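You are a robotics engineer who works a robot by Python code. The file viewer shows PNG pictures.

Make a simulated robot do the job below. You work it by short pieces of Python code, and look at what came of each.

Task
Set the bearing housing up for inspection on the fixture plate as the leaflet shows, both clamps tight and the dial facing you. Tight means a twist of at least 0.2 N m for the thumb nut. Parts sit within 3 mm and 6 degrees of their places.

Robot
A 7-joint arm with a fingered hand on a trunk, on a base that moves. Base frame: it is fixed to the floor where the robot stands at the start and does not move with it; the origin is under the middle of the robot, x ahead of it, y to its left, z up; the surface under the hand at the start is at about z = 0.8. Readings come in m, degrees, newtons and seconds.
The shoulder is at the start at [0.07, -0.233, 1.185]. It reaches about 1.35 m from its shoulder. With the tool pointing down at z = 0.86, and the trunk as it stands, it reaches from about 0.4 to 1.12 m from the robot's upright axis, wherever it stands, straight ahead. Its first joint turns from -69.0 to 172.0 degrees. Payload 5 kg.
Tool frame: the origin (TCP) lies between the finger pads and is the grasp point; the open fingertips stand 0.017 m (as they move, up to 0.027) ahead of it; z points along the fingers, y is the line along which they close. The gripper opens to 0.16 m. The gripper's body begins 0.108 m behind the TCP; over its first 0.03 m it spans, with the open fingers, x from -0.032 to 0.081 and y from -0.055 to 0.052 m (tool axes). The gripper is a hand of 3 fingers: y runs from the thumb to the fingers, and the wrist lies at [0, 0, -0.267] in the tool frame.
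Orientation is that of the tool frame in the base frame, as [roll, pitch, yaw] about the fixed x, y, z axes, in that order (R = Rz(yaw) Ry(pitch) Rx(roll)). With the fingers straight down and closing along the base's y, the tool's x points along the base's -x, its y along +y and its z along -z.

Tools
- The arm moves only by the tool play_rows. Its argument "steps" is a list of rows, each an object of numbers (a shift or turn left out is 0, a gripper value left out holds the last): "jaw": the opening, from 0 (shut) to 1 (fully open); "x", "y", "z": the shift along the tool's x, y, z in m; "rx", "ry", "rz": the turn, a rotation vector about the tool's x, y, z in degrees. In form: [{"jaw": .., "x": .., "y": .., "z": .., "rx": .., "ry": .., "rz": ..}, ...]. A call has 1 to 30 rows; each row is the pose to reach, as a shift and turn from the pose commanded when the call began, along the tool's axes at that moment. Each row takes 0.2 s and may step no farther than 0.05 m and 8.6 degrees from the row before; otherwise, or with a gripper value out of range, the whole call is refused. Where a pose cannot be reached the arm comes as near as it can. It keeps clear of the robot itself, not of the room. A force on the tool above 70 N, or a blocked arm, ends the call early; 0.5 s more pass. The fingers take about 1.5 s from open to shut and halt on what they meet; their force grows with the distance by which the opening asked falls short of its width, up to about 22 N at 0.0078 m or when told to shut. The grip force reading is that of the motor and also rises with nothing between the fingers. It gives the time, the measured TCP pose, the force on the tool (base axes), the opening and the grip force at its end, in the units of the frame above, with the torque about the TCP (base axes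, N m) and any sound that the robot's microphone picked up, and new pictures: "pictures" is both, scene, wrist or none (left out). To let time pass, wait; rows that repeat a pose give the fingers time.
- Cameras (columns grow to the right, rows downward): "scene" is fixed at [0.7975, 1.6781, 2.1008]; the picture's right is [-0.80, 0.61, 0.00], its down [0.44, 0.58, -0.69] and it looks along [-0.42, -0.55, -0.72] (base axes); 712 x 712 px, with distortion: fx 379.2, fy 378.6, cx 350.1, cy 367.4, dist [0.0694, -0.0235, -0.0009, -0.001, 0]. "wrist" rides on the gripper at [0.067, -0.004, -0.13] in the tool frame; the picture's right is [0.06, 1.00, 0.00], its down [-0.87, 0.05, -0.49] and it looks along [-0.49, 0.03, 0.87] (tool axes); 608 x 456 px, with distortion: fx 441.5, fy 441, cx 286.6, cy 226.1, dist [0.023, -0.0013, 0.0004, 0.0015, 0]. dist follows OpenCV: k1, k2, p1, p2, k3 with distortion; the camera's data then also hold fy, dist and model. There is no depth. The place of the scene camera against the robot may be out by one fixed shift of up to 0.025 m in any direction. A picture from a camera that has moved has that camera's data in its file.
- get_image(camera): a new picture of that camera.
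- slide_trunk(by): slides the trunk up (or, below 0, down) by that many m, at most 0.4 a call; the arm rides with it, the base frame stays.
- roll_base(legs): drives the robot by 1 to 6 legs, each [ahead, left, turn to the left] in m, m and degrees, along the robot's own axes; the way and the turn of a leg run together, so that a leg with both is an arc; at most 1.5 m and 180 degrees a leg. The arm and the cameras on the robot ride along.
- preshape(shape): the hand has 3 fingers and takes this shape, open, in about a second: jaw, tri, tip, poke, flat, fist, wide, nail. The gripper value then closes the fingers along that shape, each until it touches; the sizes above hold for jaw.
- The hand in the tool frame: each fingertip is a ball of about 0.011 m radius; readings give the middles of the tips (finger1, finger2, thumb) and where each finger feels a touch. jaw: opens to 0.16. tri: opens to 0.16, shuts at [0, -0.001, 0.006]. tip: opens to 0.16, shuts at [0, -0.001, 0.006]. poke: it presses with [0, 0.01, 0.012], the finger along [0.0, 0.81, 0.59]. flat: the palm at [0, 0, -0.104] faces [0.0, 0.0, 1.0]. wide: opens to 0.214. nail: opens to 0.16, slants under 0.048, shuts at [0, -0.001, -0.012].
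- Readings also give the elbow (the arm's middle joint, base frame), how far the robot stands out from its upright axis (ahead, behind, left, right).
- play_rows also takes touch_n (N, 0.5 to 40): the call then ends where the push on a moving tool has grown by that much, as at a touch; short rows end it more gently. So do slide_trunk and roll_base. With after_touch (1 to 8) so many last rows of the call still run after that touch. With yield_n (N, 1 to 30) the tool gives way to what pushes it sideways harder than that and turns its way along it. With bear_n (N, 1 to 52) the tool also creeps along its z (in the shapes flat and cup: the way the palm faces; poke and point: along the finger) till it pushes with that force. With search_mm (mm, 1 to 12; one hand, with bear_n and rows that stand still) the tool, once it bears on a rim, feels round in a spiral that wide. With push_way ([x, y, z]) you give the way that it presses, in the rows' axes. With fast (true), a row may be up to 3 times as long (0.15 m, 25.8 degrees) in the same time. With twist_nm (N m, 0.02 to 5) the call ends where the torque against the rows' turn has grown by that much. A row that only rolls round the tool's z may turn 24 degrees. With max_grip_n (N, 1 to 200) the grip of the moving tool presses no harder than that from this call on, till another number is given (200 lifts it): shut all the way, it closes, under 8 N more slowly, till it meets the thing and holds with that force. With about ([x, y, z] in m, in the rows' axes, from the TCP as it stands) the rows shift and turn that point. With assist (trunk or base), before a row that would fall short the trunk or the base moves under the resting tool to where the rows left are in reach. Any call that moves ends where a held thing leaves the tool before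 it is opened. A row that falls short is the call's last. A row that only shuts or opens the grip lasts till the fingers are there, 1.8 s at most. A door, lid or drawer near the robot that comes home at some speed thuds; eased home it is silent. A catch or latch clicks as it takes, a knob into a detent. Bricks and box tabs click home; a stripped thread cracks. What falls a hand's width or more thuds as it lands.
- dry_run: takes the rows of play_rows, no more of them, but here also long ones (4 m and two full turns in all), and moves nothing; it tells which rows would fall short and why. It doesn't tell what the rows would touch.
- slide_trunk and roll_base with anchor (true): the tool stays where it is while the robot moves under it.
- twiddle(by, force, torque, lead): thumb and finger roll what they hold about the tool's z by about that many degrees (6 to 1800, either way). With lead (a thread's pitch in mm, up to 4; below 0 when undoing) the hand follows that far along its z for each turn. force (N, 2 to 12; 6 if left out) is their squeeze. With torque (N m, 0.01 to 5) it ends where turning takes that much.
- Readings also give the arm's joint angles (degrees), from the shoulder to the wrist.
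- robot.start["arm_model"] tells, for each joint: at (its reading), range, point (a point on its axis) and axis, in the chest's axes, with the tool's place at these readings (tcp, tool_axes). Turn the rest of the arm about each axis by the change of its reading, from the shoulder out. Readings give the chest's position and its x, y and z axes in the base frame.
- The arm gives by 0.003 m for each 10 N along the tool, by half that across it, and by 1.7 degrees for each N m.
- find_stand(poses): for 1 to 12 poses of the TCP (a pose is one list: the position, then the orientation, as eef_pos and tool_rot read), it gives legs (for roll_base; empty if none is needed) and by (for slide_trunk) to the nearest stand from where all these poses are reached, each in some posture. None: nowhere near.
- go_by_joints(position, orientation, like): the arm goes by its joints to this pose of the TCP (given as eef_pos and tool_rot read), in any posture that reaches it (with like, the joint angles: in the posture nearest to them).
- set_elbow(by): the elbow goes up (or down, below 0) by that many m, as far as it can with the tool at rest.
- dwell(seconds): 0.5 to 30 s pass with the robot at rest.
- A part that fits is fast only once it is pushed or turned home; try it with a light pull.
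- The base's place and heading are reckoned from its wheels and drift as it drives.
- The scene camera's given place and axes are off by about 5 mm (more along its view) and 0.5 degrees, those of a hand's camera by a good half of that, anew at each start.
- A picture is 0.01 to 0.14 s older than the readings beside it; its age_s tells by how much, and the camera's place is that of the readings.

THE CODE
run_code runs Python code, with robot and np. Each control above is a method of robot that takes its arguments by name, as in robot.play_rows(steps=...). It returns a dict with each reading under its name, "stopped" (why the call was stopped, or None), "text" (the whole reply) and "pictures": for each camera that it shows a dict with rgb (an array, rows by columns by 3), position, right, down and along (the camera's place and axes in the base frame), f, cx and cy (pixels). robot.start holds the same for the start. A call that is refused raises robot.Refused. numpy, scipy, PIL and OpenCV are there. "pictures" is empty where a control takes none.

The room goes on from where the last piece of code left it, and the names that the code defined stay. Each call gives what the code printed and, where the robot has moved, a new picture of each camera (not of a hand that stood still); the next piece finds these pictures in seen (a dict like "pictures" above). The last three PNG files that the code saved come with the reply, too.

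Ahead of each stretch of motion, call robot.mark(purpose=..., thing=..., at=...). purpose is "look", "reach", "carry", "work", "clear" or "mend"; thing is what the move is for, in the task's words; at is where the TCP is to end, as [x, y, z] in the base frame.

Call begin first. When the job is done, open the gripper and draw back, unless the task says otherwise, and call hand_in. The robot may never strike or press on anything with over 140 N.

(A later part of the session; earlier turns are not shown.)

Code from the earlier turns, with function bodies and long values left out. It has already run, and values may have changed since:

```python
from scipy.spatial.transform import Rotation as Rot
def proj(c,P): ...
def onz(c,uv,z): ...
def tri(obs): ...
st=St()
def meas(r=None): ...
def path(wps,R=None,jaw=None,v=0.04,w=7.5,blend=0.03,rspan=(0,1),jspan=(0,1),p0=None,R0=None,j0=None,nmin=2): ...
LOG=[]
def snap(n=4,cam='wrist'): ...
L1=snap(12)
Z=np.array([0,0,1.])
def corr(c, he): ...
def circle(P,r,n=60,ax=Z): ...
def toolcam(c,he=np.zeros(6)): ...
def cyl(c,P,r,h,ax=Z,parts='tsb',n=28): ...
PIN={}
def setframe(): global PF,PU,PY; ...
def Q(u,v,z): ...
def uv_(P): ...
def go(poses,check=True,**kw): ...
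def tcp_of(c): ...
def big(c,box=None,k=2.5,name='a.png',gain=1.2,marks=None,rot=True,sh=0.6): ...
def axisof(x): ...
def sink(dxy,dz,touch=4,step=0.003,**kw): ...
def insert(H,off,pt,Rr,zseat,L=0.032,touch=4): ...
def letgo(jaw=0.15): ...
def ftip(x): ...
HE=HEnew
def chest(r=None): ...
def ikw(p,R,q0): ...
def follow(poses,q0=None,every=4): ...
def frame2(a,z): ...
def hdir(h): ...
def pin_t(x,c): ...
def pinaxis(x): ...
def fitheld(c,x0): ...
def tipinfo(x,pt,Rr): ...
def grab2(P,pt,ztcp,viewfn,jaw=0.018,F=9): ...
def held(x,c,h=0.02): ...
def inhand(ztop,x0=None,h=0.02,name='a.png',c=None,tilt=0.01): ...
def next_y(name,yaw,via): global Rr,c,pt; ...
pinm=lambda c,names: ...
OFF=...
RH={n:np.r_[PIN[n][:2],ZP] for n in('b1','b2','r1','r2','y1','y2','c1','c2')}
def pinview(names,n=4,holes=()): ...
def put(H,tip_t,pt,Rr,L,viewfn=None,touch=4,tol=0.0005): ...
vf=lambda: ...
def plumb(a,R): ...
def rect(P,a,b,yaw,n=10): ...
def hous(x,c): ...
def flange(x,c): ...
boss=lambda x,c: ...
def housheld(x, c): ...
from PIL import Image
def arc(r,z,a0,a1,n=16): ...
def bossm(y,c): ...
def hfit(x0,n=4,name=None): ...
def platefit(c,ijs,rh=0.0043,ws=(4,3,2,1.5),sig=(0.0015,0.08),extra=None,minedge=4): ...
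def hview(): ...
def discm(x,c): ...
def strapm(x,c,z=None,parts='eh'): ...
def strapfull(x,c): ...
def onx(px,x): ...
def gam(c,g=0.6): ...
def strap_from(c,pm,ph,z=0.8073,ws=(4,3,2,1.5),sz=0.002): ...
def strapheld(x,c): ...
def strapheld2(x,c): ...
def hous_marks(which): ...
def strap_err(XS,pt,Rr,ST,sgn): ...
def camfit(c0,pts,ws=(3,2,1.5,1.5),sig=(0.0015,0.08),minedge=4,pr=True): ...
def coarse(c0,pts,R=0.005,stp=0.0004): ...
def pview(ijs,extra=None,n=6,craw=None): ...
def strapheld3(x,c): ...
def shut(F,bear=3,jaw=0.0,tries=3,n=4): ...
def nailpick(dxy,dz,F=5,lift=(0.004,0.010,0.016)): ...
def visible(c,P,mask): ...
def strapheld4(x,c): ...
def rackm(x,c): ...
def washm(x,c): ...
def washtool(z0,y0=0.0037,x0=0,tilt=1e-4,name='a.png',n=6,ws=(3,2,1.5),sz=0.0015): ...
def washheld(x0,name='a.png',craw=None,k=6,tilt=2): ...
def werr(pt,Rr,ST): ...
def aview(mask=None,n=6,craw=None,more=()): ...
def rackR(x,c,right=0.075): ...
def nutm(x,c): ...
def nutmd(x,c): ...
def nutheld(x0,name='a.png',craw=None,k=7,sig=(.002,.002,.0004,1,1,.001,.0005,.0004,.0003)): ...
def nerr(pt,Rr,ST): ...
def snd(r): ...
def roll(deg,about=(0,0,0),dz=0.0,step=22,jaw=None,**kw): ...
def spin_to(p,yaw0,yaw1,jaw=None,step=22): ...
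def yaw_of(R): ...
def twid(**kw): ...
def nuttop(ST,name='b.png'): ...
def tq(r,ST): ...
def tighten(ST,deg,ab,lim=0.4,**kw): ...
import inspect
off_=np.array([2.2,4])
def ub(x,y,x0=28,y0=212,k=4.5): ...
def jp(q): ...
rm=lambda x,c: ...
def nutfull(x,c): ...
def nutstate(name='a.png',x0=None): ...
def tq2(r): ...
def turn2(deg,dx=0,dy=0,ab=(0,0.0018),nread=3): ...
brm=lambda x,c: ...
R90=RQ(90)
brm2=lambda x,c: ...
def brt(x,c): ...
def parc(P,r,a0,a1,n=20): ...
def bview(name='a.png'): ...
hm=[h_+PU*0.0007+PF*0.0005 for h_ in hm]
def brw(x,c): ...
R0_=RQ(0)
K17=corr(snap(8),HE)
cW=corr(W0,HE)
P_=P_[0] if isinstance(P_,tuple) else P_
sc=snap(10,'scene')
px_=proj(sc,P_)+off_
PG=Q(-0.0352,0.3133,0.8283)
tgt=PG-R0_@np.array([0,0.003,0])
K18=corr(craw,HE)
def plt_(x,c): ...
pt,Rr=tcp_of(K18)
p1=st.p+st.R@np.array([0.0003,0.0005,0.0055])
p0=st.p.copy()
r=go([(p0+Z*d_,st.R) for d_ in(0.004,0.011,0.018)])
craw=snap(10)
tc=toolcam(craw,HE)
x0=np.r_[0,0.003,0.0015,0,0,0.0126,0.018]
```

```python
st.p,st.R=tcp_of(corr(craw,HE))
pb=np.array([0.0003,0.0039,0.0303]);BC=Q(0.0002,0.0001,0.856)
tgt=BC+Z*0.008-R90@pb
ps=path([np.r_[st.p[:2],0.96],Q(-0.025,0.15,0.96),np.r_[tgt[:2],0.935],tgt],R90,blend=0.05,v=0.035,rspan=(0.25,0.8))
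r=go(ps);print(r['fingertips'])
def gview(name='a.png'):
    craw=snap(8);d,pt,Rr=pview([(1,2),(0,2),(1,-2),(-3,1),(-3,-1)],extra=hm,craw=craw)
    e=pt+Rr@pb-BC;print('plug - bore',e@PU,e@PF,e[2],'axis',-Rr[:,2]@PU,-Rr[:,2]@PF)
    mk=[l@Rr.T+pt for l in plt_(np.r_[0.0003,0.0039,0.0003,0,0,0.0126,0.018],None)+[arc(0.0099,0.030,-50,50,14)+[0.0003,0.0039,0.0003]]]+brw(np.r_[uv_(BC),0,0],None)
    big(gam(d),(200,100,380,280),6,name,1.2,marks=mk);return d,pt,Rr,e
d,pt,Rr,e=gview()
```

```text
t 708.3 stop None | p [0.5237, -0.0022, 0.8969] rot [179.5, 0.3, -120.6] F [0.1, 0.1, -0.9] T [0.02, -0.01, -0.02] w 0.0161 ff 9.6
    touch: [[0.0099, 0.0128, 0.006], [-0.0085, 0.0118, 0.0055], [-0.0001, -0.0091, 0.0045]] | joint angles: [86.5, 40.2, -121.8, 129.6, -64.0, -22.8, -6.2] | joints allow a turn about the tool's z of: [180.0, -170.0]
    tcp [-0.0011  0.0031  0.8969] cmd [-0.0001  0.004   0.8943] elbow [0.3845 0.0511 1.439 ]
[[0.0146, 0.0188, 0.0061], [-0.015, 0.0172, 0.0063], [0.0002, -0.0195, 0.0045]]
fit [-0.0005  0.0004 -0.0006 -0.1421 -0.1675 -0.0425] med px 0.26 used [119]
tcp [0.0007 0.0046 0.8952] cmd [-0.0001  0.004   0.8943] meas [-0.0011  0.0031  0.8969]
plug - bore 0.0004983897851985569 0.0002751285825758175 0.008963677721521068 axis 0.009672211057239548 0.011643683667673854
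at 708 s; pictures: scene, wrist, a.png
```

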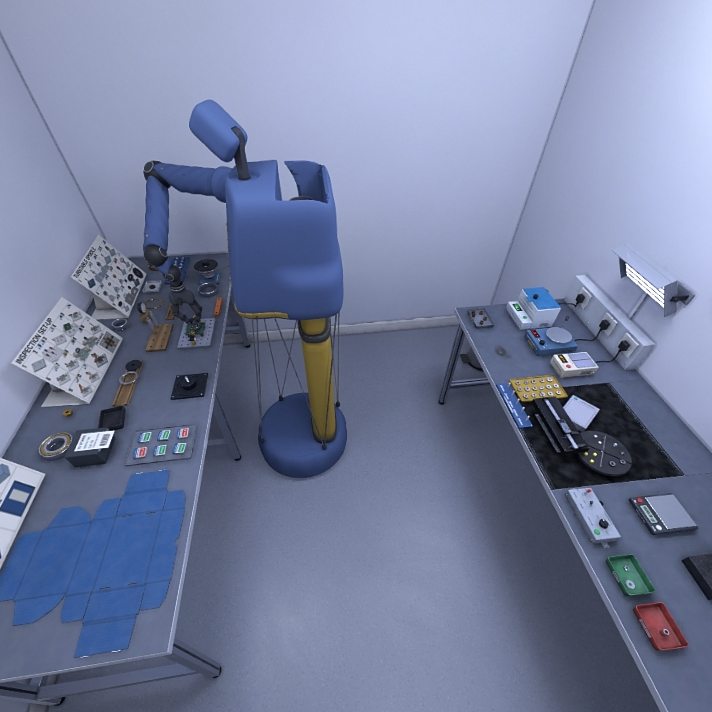

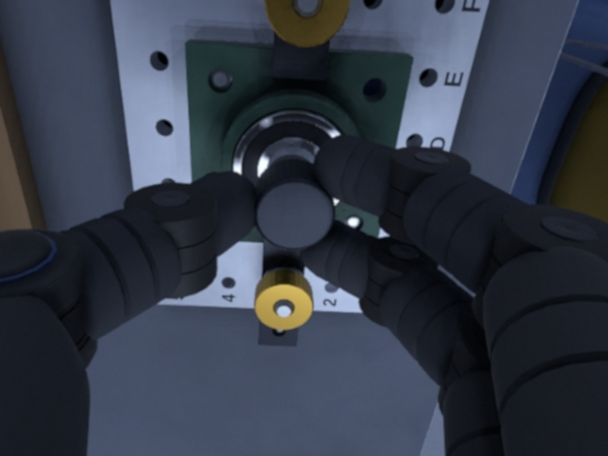

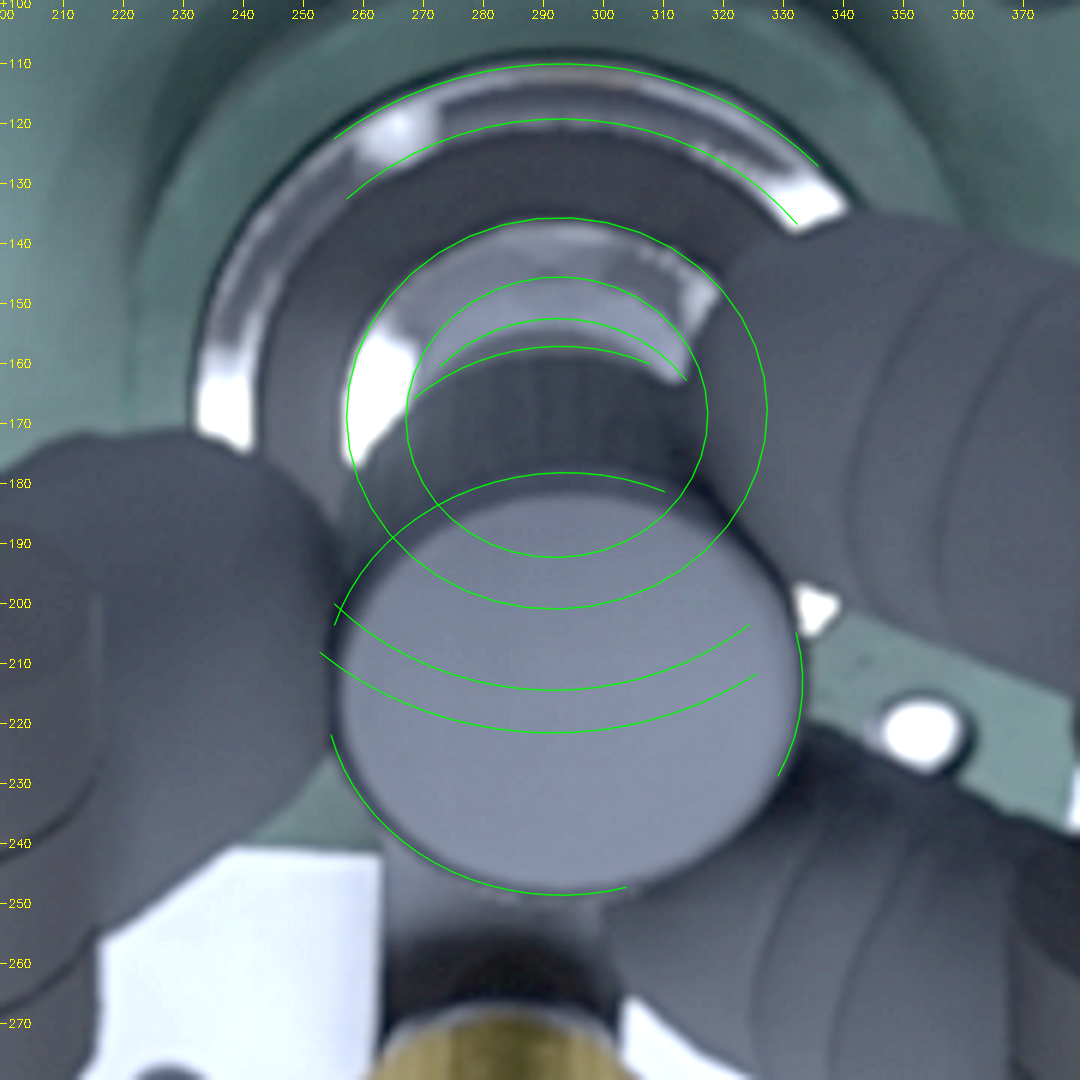

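```python
robot.mark(purpose='work',thing='plug',at=Q(0,0.004,0.874).tolist())
r=sink(-PF*0.0003,-0.024,touch=5,step=0.002)
d,pt,Rr,e=gview()
```

```text
t 710.4 stop stopped in row 8: the force on the tool changed by as much as was asked; the commanded pose now lies on the row's line, as far along as the tool got | p [0.5236, -0.0017, 0.8849] rot [179.6, 0.3, -120.6] F [0.0, -0.4, -1.7] T [0.03, -0.03, -0.01] w 0.016 ff 10.0
    touch: [[0.01, 0.0126, 0.006], [-0.0077, 0.0123, 0.006], [-0.0004, -0.0088, 0.0048]] | joint angles: [85.3, 40.1, -121.9, 128.8, -63.4, -23.8, -6.9] | joints allow a turn about the tool's z of: [180.0, -170.0] | stopped in row 8: the force on the tool changed by as much as was asked; the commanded pose now lies on the row's line, as far along as the tool got
    tcp [-0.0014  0.0028  0.8849] cmd [-0.0014  0.0028  0.8849] elbow [0.381 0.052 1.43 ]
fit [-0.0008  0.0014 -0.0003 -0.3574 -0.2753 -0.1102] med px 0.30 used [125]
tcp [0.0002 0.0034 0.8839] cmd [-0.0014  0.0028  0.8849] meas [-0.0014  0.0028  0.8849]
plug - bore -2.8344969955392926e-05 -0.0009375683333161072 -0.0023104569462056856 axis 0.010306160153336037 0.01228956411903546
at 710 s; pictures: scene, wrist, a.png
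```

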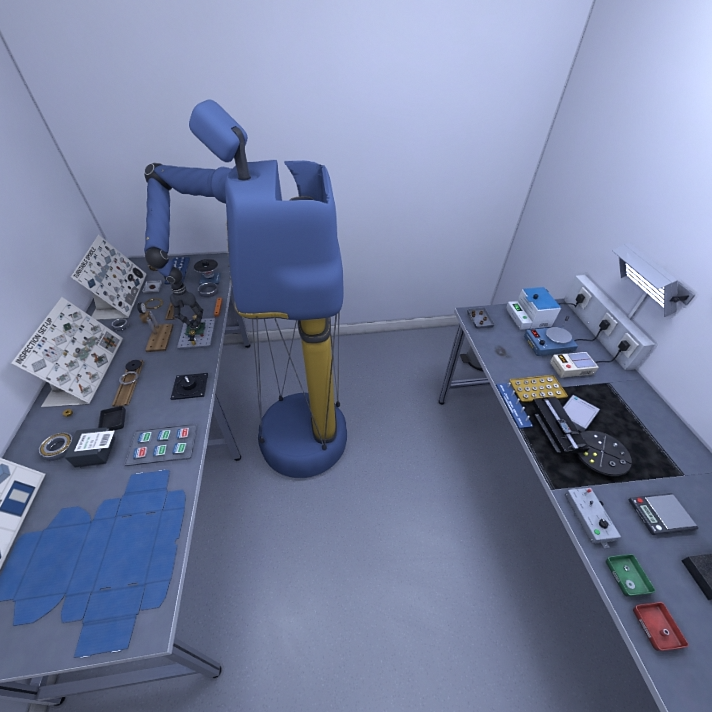

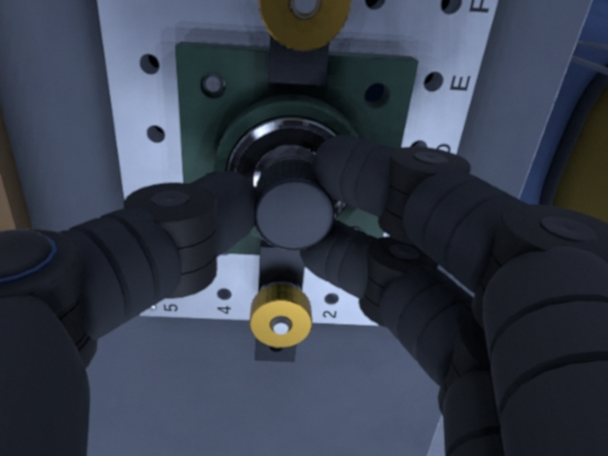

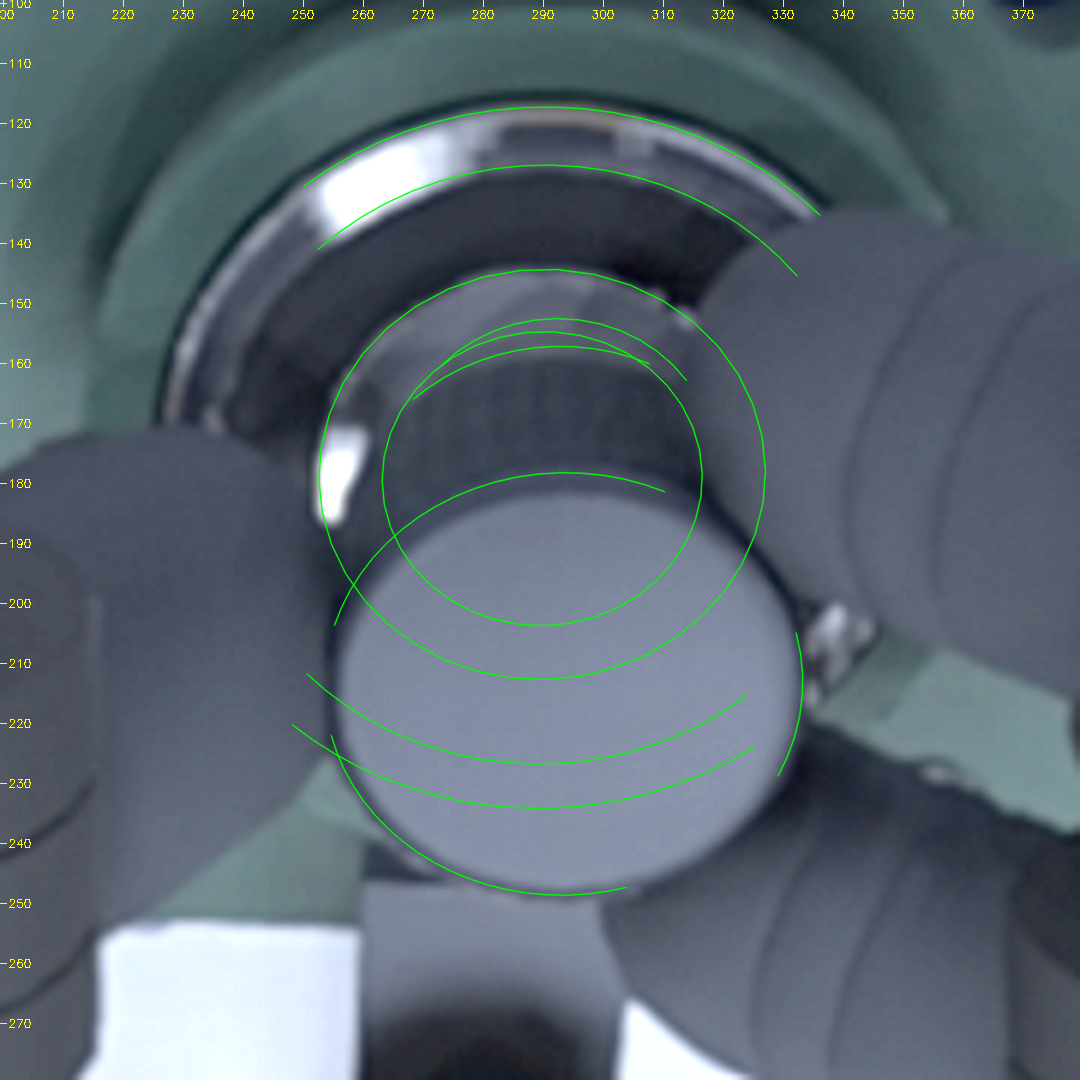

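```python
r=sink(PF*0.0009+PU*0.0002,-0.014,touch=5,step=0.002)
d,pt,Rr,e=gview()
```

```text
t 712.2 stop stopped in row 7: the force on the tool changed by as much as was asked; the commanded pose now lies on the row's line, as far along as the tool got | p [0.5241, -0.0027, 0.8765] rot [179.5, 0.3, -120.6] F [0.0, 1.6, -0.5] T [0.01, -0.01, 0.0] w 0.016 ff 9.9
    touch: [[0.01, 0.0126, 0.0062], [-0.0093, 0.0122, 0.0063], [-0.0002, -0.0086, 0.0052]] | joint angles: [84.5, 40.1, -121.9, 128.0, -63.0, -24.2, -7.7] | joints allow a turn about the tool's z of: [180.0, -160.0] | stopped in row 7: the force on the tool changed by as much as was asked; the commanded pose now lies on the row's line, as far along as the tool got
    tcp [-0.0008  0.0037  0.8765] cmd [-0.0008  0.0037  0.8765] elbow [0.3811 0.0504 1.423 ]
fit [-0.0015  0.0005  0.0007 -0.2694 -0.3576 -0.161 ] med px 0.30 used [126]
tcp [0.0002 0.0042 0.8755] cmd [-0.0008  0.0037  0.8765] meas [-0.0008  0.0037  0.8765]
plug - bore -3.3402544920215757e-06 -0.0002967262942809773 -0.010761164083565422 axis 0.00968227904973636 0.01526265590471858
at 712 s; pictures: scene, wrist, a.png
```

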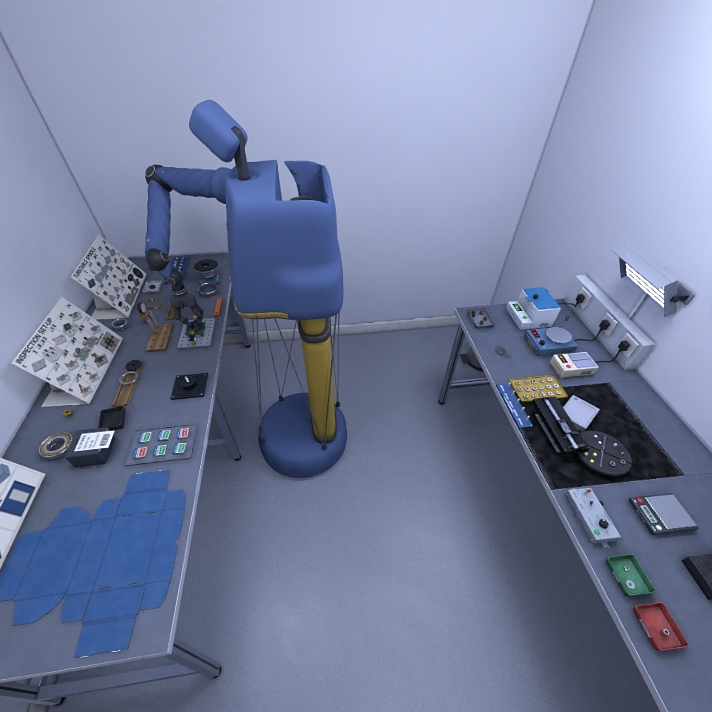

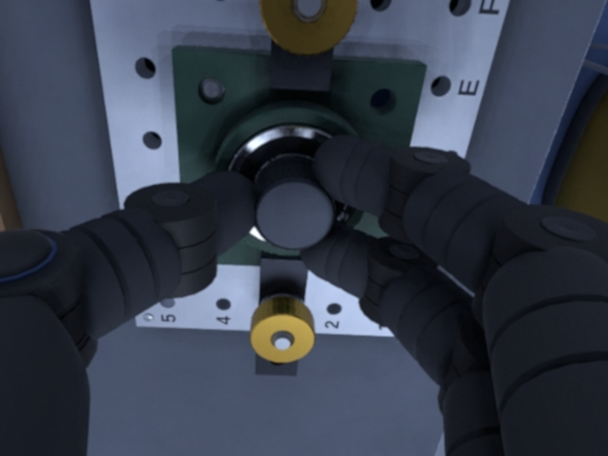

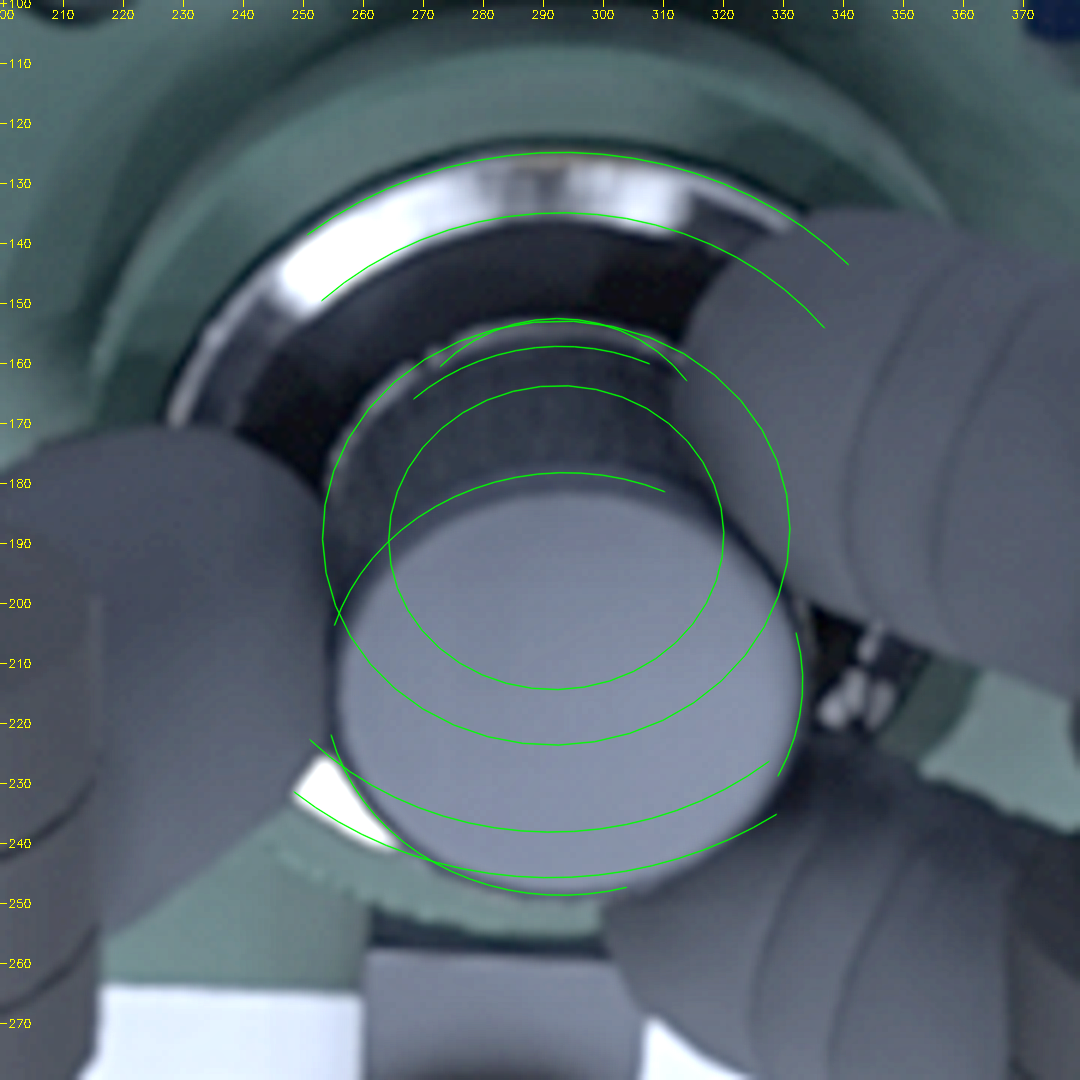

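```python
z0=meas()[0][2]
r=go([(st.p,st.R)]*4,bear_n=8,check=False);print('sank',z0-meas()[0][2],snd(r))
d,pt,Rr,e=gview()
print(PIN)
```

```text
t 713.2 stop None | p [0.5228, -0.0027, 0.8761] rot [179.7, 0.3, -120.6] F [0.6, 2.7, 7.4] T [0.02, 0.09, -0.05] w 0.0166 ff 10.0
    mean force: [0.71, 1.72, 5.66] | touch: [[0.0128, 0.0143, 0.0119], [-0.0091, 0.0118, 0.0072], [-0.0002, -0.0103, 0.0057]] | joint angles: [84.4, 40.0, -121.9, 128.0, -63.1, -24.5, -7.6] | joints allow a turn about the tool's z of: [180.0, -160.0]
    tcp [-0.0002  0.0026  0.8761] cmd [-0.0002  0.0026  0.8761] elbow [0.3789 0.0518 1.4202]
sank 0.00039999999999995595 []
fit [-0.0009  0.0006 -0.0004 -0.2262 -0.2279 -0.1286] med px 0.30 used [124]
tcp [0.0002 0.0035 0.8748] cmd [-0.0002  0.0026  0.8761] meas [-0.0002  0.0026  0.8761]
plug - bore 6.067920047036227e-05 -0.0008190240484065929 -0.011451127074541767 axis 0.008346747700081602 0.009701842055007294
{'b1': array([ 0.6217, -0.1368,  0.8322,  0.0078,  0.02  ]), 'b2': array([ 0.6471, -0.0938,  0.8322,  0.0077,  0.02  ]), 'r1': array([ 0.6726, -0.0508,  0.8322,  0.0078,  0.02  ]), 'r2': array([ 0.698 , -0.0077,  0.8322,  0.0079,  0.02  ]), 'y1': array([ 0.7139, -0.0752,  0.8422,  0.0079,  0.03  ]), 'y2': array([ 0.7394, -0.0322,  0.8422,  0.0078,  0.03  ]), 'c1': array([ 0.663 , -0.1613,  0.9022,  0.0081,  0.09  ]), 'c2': array([ 0.6885, -0.1182,  0.9022,  0.0081,  0.09  ]), 'e1': array([0.4536, 0.0032, 0.8323, 0.0076, 0.02  ])}
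at 713 s; pictures: scene, wrist, a.png
```

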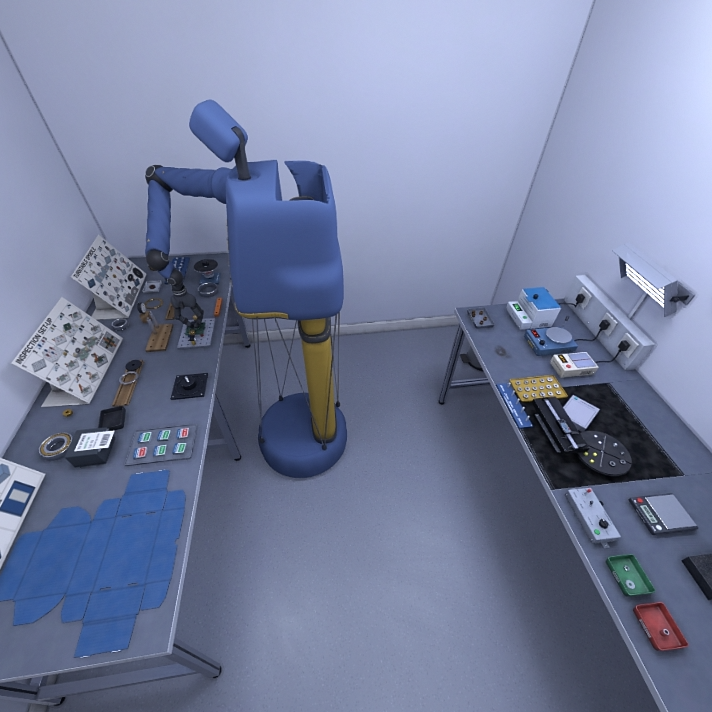

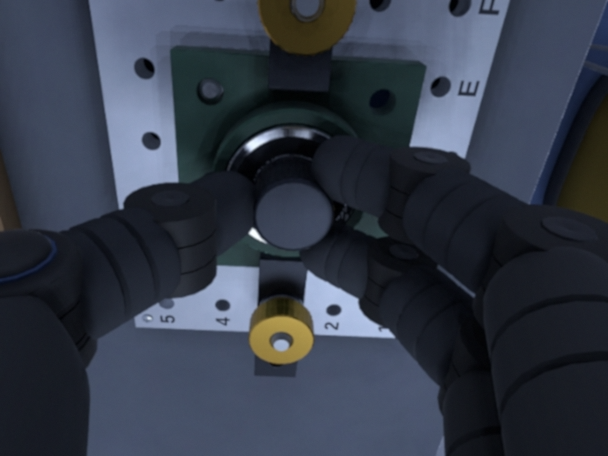

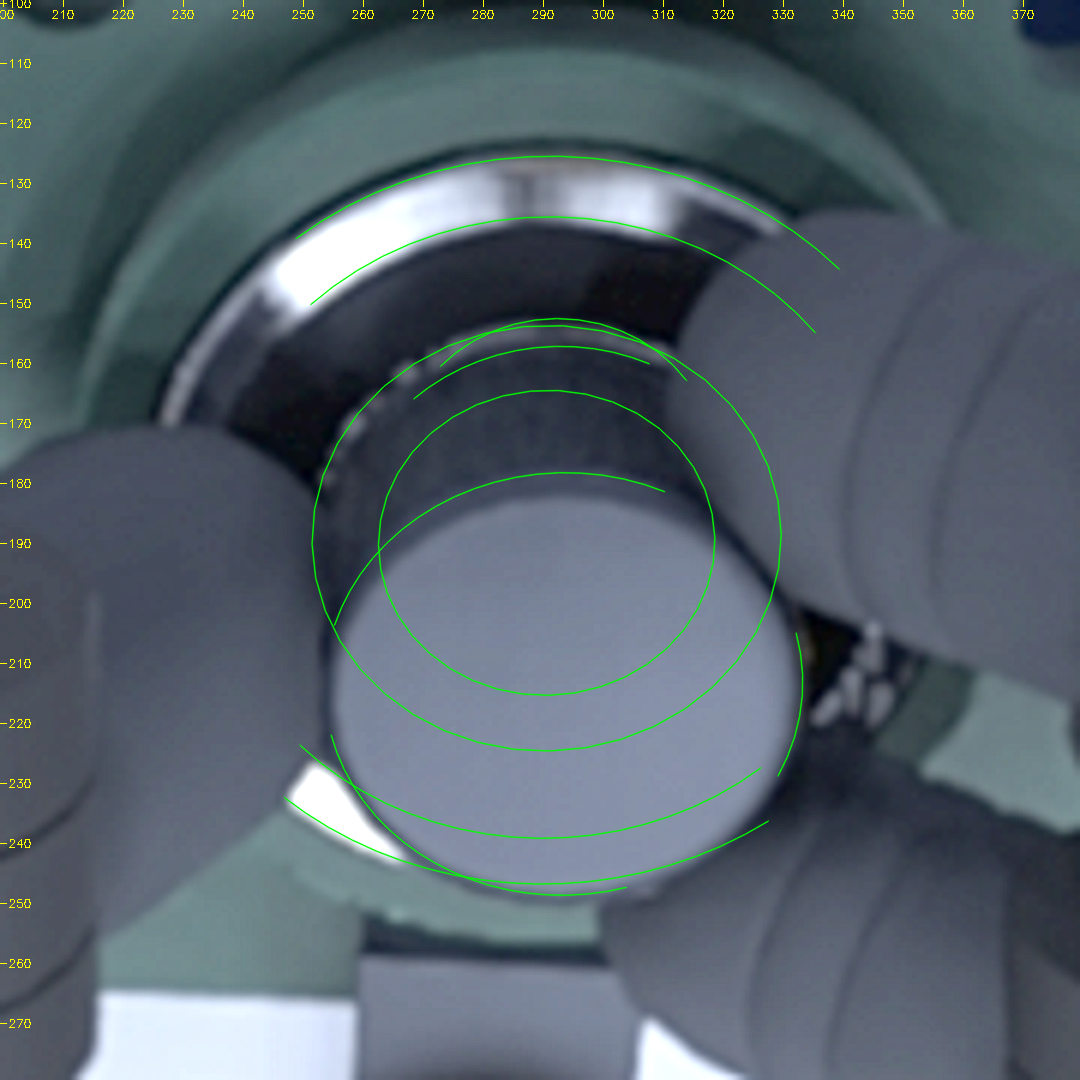

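```python
robot.mark(purpose='clear',thing='plug',at=Q(0,0.004,0.92).tolist())
r=go([(st.p,st.R,0.19)],check=False,quiet=True);print(snd(r))
cP=snap(6);d,pt,Rr=pview([(1,2),(0,2),(1,-2),(-3,1),(-3,-1)],extra=hm,craw=cP)
big(gam(d),(200,100,380,280),6,'b.png',1.2,marks=cyl(d,BC+Z*0.018,0.0126,0.018))
st.p,st.R=pt.copy(),Rr.copy();st.thing='column'
C1=PIN['c1'][:3].copy();tgt=C1-R90@OFF;tgt[2]=0.935
robot.mark(purpose='reach',thing='column',at=np.r_[tgt[:2],0.898].tolist())
ps=path([np.r_[st.p[:2],0.93],Q(0.06,0.18,0.955),tgt],R90,jaw=0.17,blend=0.04,jspan=(0.3,0.8))
r=go(ps)
K19=corr(snap(8),HE)
colm=lambda c,P:cyl(c,P,0.008,0.09)+cyl(c,P+Z*0.012,0.004,0.012,parts='t')
big(gam(K19),None,1.8,'a.png',1.1,marks=colm(K19,C1)+colm(K19,PIN['c2'][:3]));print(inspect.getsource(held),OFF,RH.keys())
```

```text
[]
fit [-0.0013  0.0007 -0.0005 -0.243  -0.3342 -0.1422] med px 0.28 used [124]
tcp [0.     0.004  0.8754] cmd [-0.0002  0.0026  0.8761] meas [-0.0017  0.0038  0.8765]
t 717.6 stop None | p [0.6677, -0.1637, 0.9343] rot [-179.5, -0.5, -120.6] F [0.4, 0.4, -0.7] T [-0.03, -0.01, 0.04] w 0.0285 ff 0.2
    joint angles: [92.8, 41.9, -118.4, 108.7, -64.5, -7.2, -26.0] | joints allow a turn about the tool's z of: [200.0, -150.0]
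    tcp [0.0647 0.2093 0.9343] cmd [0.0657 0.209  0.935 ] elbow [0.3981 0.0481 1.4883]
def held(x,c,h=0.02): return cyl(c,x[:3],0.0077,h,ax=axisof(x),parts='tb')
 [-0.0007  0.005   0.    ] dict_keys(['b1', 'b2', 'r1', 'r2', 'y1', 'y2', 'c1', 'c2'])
at 718 s; pictures: scene, wrist, b.png, a.png
```

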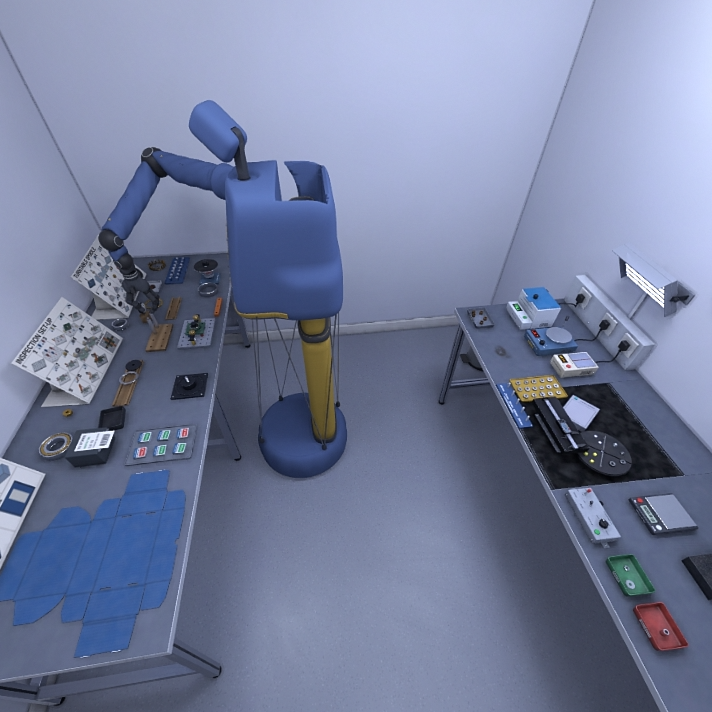

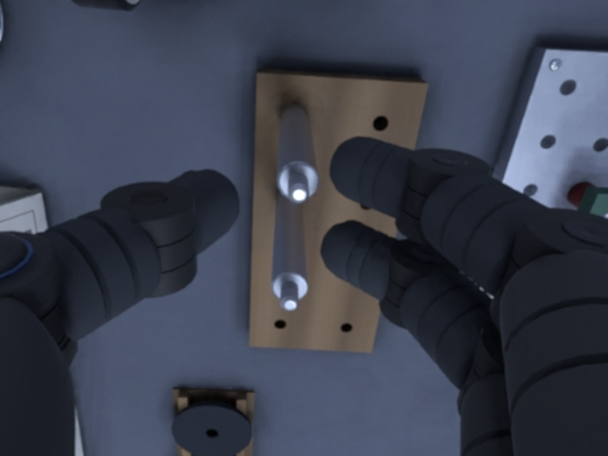

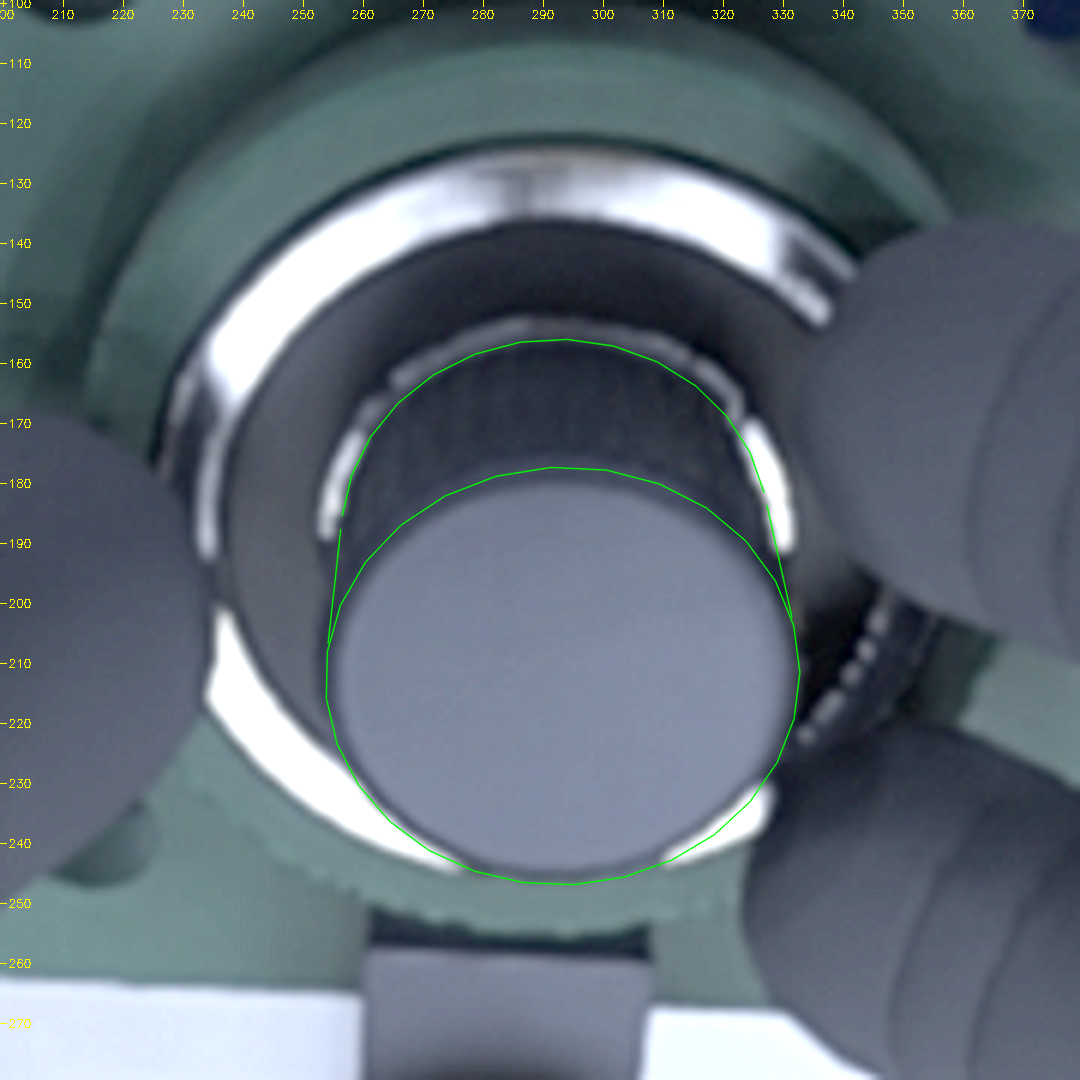

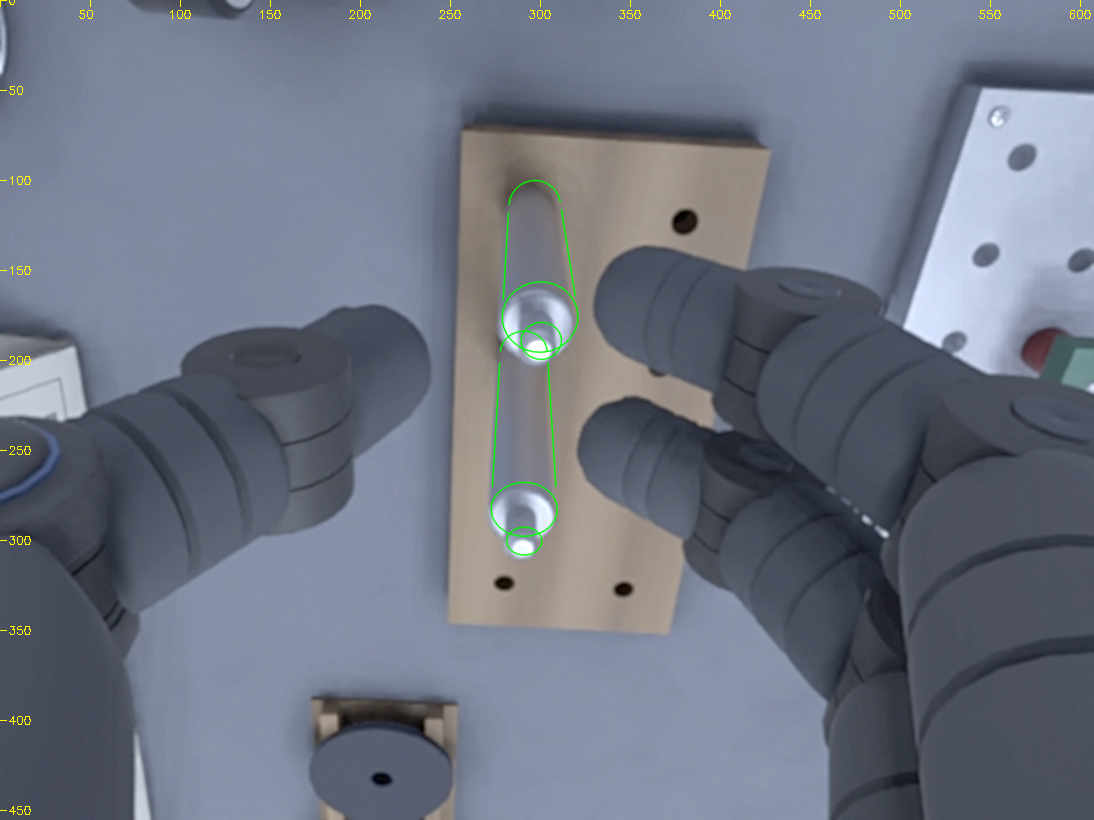

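```python
def colview(names,holes,name='a.png'):
    craw=snap(8);c0=corr(craw,HE)
    pts=sum([cyl(c0,PIN[k][:3],0.0079,0.09,parts='ts') for k in names],[])+[circle(RH[k],0.0043,24) for k in holes]
    d=camfit(coarse(gam(c0),pts,R=0.003),pts);pt,Rr=tcp_of(d)
    big(d,(220,80,400,350),4,name,1.1,marks=pts);print('tcp',uv_(pt),'column in tool',Rr.T@(PIN[names[0]][:3]-pt));return d,pt,Rr
d,pt,Rr=colview(['c1','c2'],['b1','r2','y2'],'b.png')
st.p,st.R=pt.copy(),Rr.copy()
tgt=C1-R90@OFF;tgt[2]=0.902
r=go(path([np.r_[tgt[:2],0.925],tgt],R90,jaw=0.16,v=0.012,blend=0.008))
d,pt,Rr=colview(['c1'],['b1'])
```

```text
fit [-0.0005 -0.0001  0.0004 -0.0638 -0.1362  0.0894] med px 0.46 used [155]
tcp [0.0663 0.2097 0.9342] column in tool [-0.0016  0.0059  0.032 ]
t 718.7 stop None | p [0.6663, -0.1627, 0.9039] rot [-179.7, 0.1, -120.6] F [0.6, 0.3, 0.5] T [-0.01, -0.01, 0.01] w 0.0269 ff 0.0
    joint angles: [90.1, 41.7, -118.6, 107.0, -62.4, -8.5, -27.6] | joints allow a turn about the tool's z of: [200.0, -150.0]
    tcp [0.0646 0.2075 0.9039] cmd [0.0657 0.209  0.902 ] elbow [0.3947 0.0491 1.4658]
fit [ 0.0003  0.0002 -0.0014  0.1758 -0.0525 -0.0815] med px 0.22 used [55]
tcp [0.066  0.2079 0.903 ] column in tool [-0.001   0.0039  0.0008]
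at 719 s; pictures: scene, wrist, b.png, a.png
```

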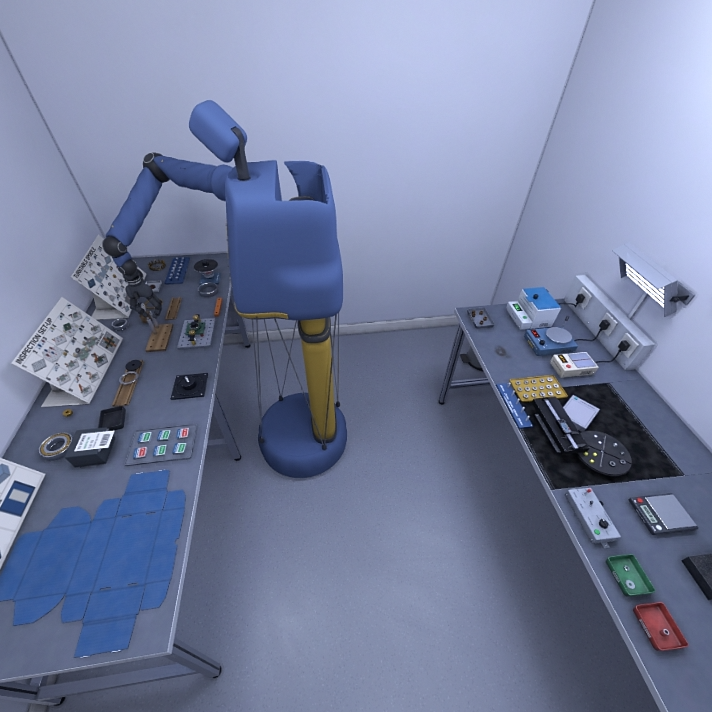

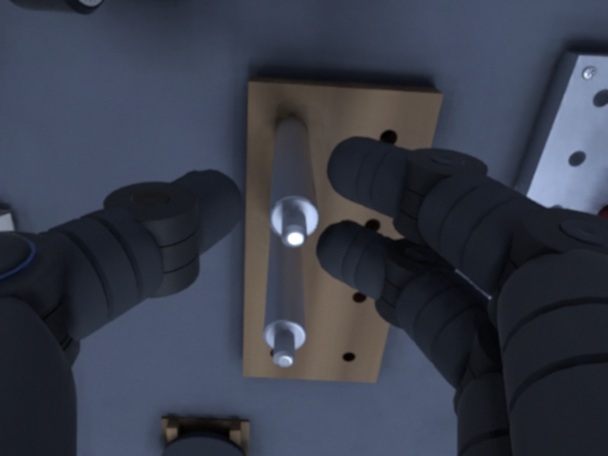

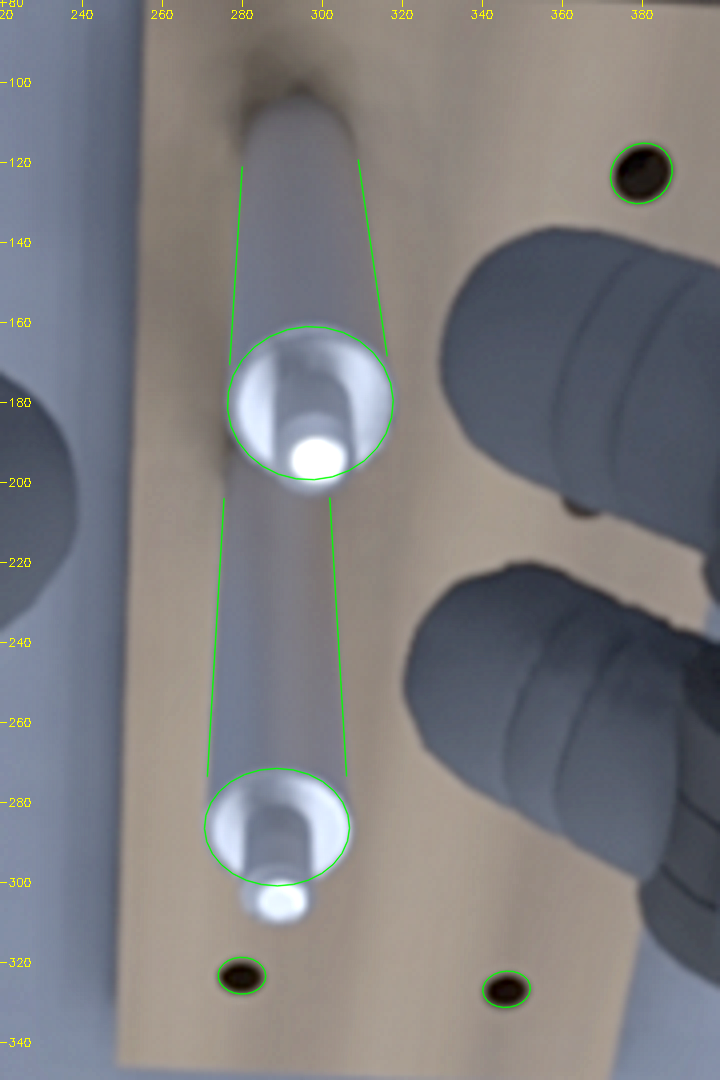

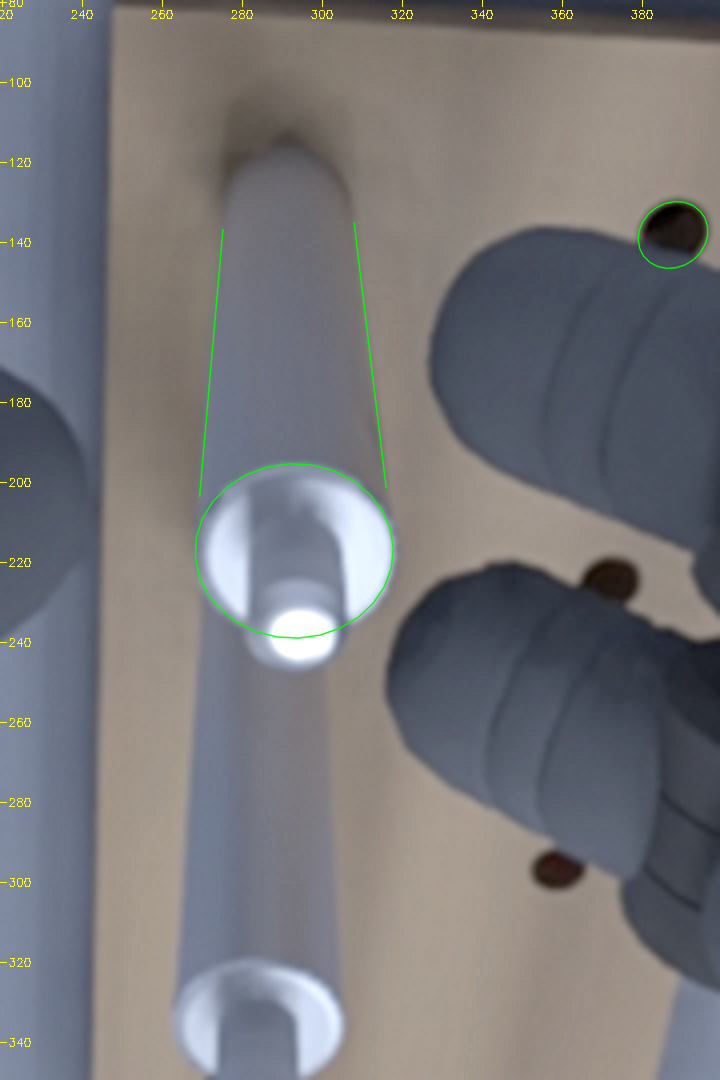

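```python
ct=Rr.T@(C1-pt)
p1=st.p+st.R@np.r_[ct[:2]-OFF[:2],0.006]
r=go([(p1,st.R,0.12),(p1,st.R,0.06),(p1,st.R,0.017)],max_grip_n=9,check=False);print(r['fingertips'])
if r['finger_force']<5:
    r=go([(st.p,st.R,0.017)]*3,max_grip_n=9,check=False);print(r['fingertips'])
for r_ in LOG:
    if r_.get('shape')=='tip' and 100<r_.get('time',0)<182 and r_['finger_force']>2: print(r_['time'],r_['gripper_width'],r_['finger_force'],r_.get('touch'))
```

```text
t 720.4 stop None | p [0.6681, -0.162, 0.898] rot [-179.8, 0.1, -120.6] F [-0.3, -0.4, -1.1] T [0.01, 0.03, 0.02] w 0.004 ff 8.6
    mean force: [-0.49, -0.03, 0.47] | touch: [[0.0071, 0.0079, 0.0067], [-0.0061, 0.008, 0.0061], [0.0004, -0.0028, 0.0046]] | joint angles: [89.7, 41.5, -118.6, 106.4, -62.1, -8.5, -27.9] | joints allow a turn about the tool's z of: [200.0, -150.0]
    tcp [0.063  0.2087 0.898 ] cmd [0.0654 0.2101 0.896 ] elbow [0.3944 0.0478 1.4641]
[[0.0154, 0.0124, 0.0055], [-0.0154, 0.0134, 0.0053], [0.0, -0.0132, 0.0051]]
133.1 0.0052 8.9 [[0.007, 0.0082, 0.0049], [-0.008, 0.0099, 0.0065], [0.0015, -0.0023, 0.0035]]
134.8 0.0036 6.2 [[0.0072, 0.0083, 0.0062], [-0.0077, 0.0083, 0.0054], [0.0015, -0.0027, 0.0045]]
136.2 0.0036 7.3 [[0.0073, 0.0075, 0.0054], [-0.0086, 0.0089, 0.0057], [0.0, -0.0019, 0.0049]]
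138.4 0.0028 7.6 [[0.0071, 0.0068, 0.0057], [-0.0076, 0.0089, 0.0064], [-0.0003, -0.0019, 0.0059]]
146.1 0.0025 6.1 [[0.0067, 0.0089, 0.0058], [-0.0071, 0.008, 0.0058], [0.0, -0.0039, 0.0051]]
148.8 0.002 8.7 [[0.0071, 0.009, 0.006], [-0.0071, 0.0074, 0.0058], [0.0006, -0.0028, 0.0052]]
149.7 0.002 8.7 [[0.0069, 0.0081, 0.0056], [-0.0069, 0.0065, 0.0062], [0.0, -0.0023, 0.0056]]
151.5 0.0019 9.0 [[0.0079, 0.0083, 0.0062], [-0.0079, 0.0069, 0.0058], [-0.0006, -0.0014, 0.0055]]
157.8 0.0067 4.8 None
161.9 0.004 8.8 [[0.0065, 0.0052, 0.0065], [-0.0088, 0.0081, 0.0051], [-0.0011, -0.0036, 0.0048]]
162.8 0.0034 9.1 [[0.0059, 0.0046, 0.0061], [-0.0087, 0.009, 0.0046], [-0.0011, -0.003, 0.0035]]
164.5 0.0023 6.1 [[0.0056, 0.0068, 0.0058], [-0.0082, 0.0093, 0.0061], [-0.0009, -0.0028, 0.0057]]
at 720 s; pictures: scene, wrist
```

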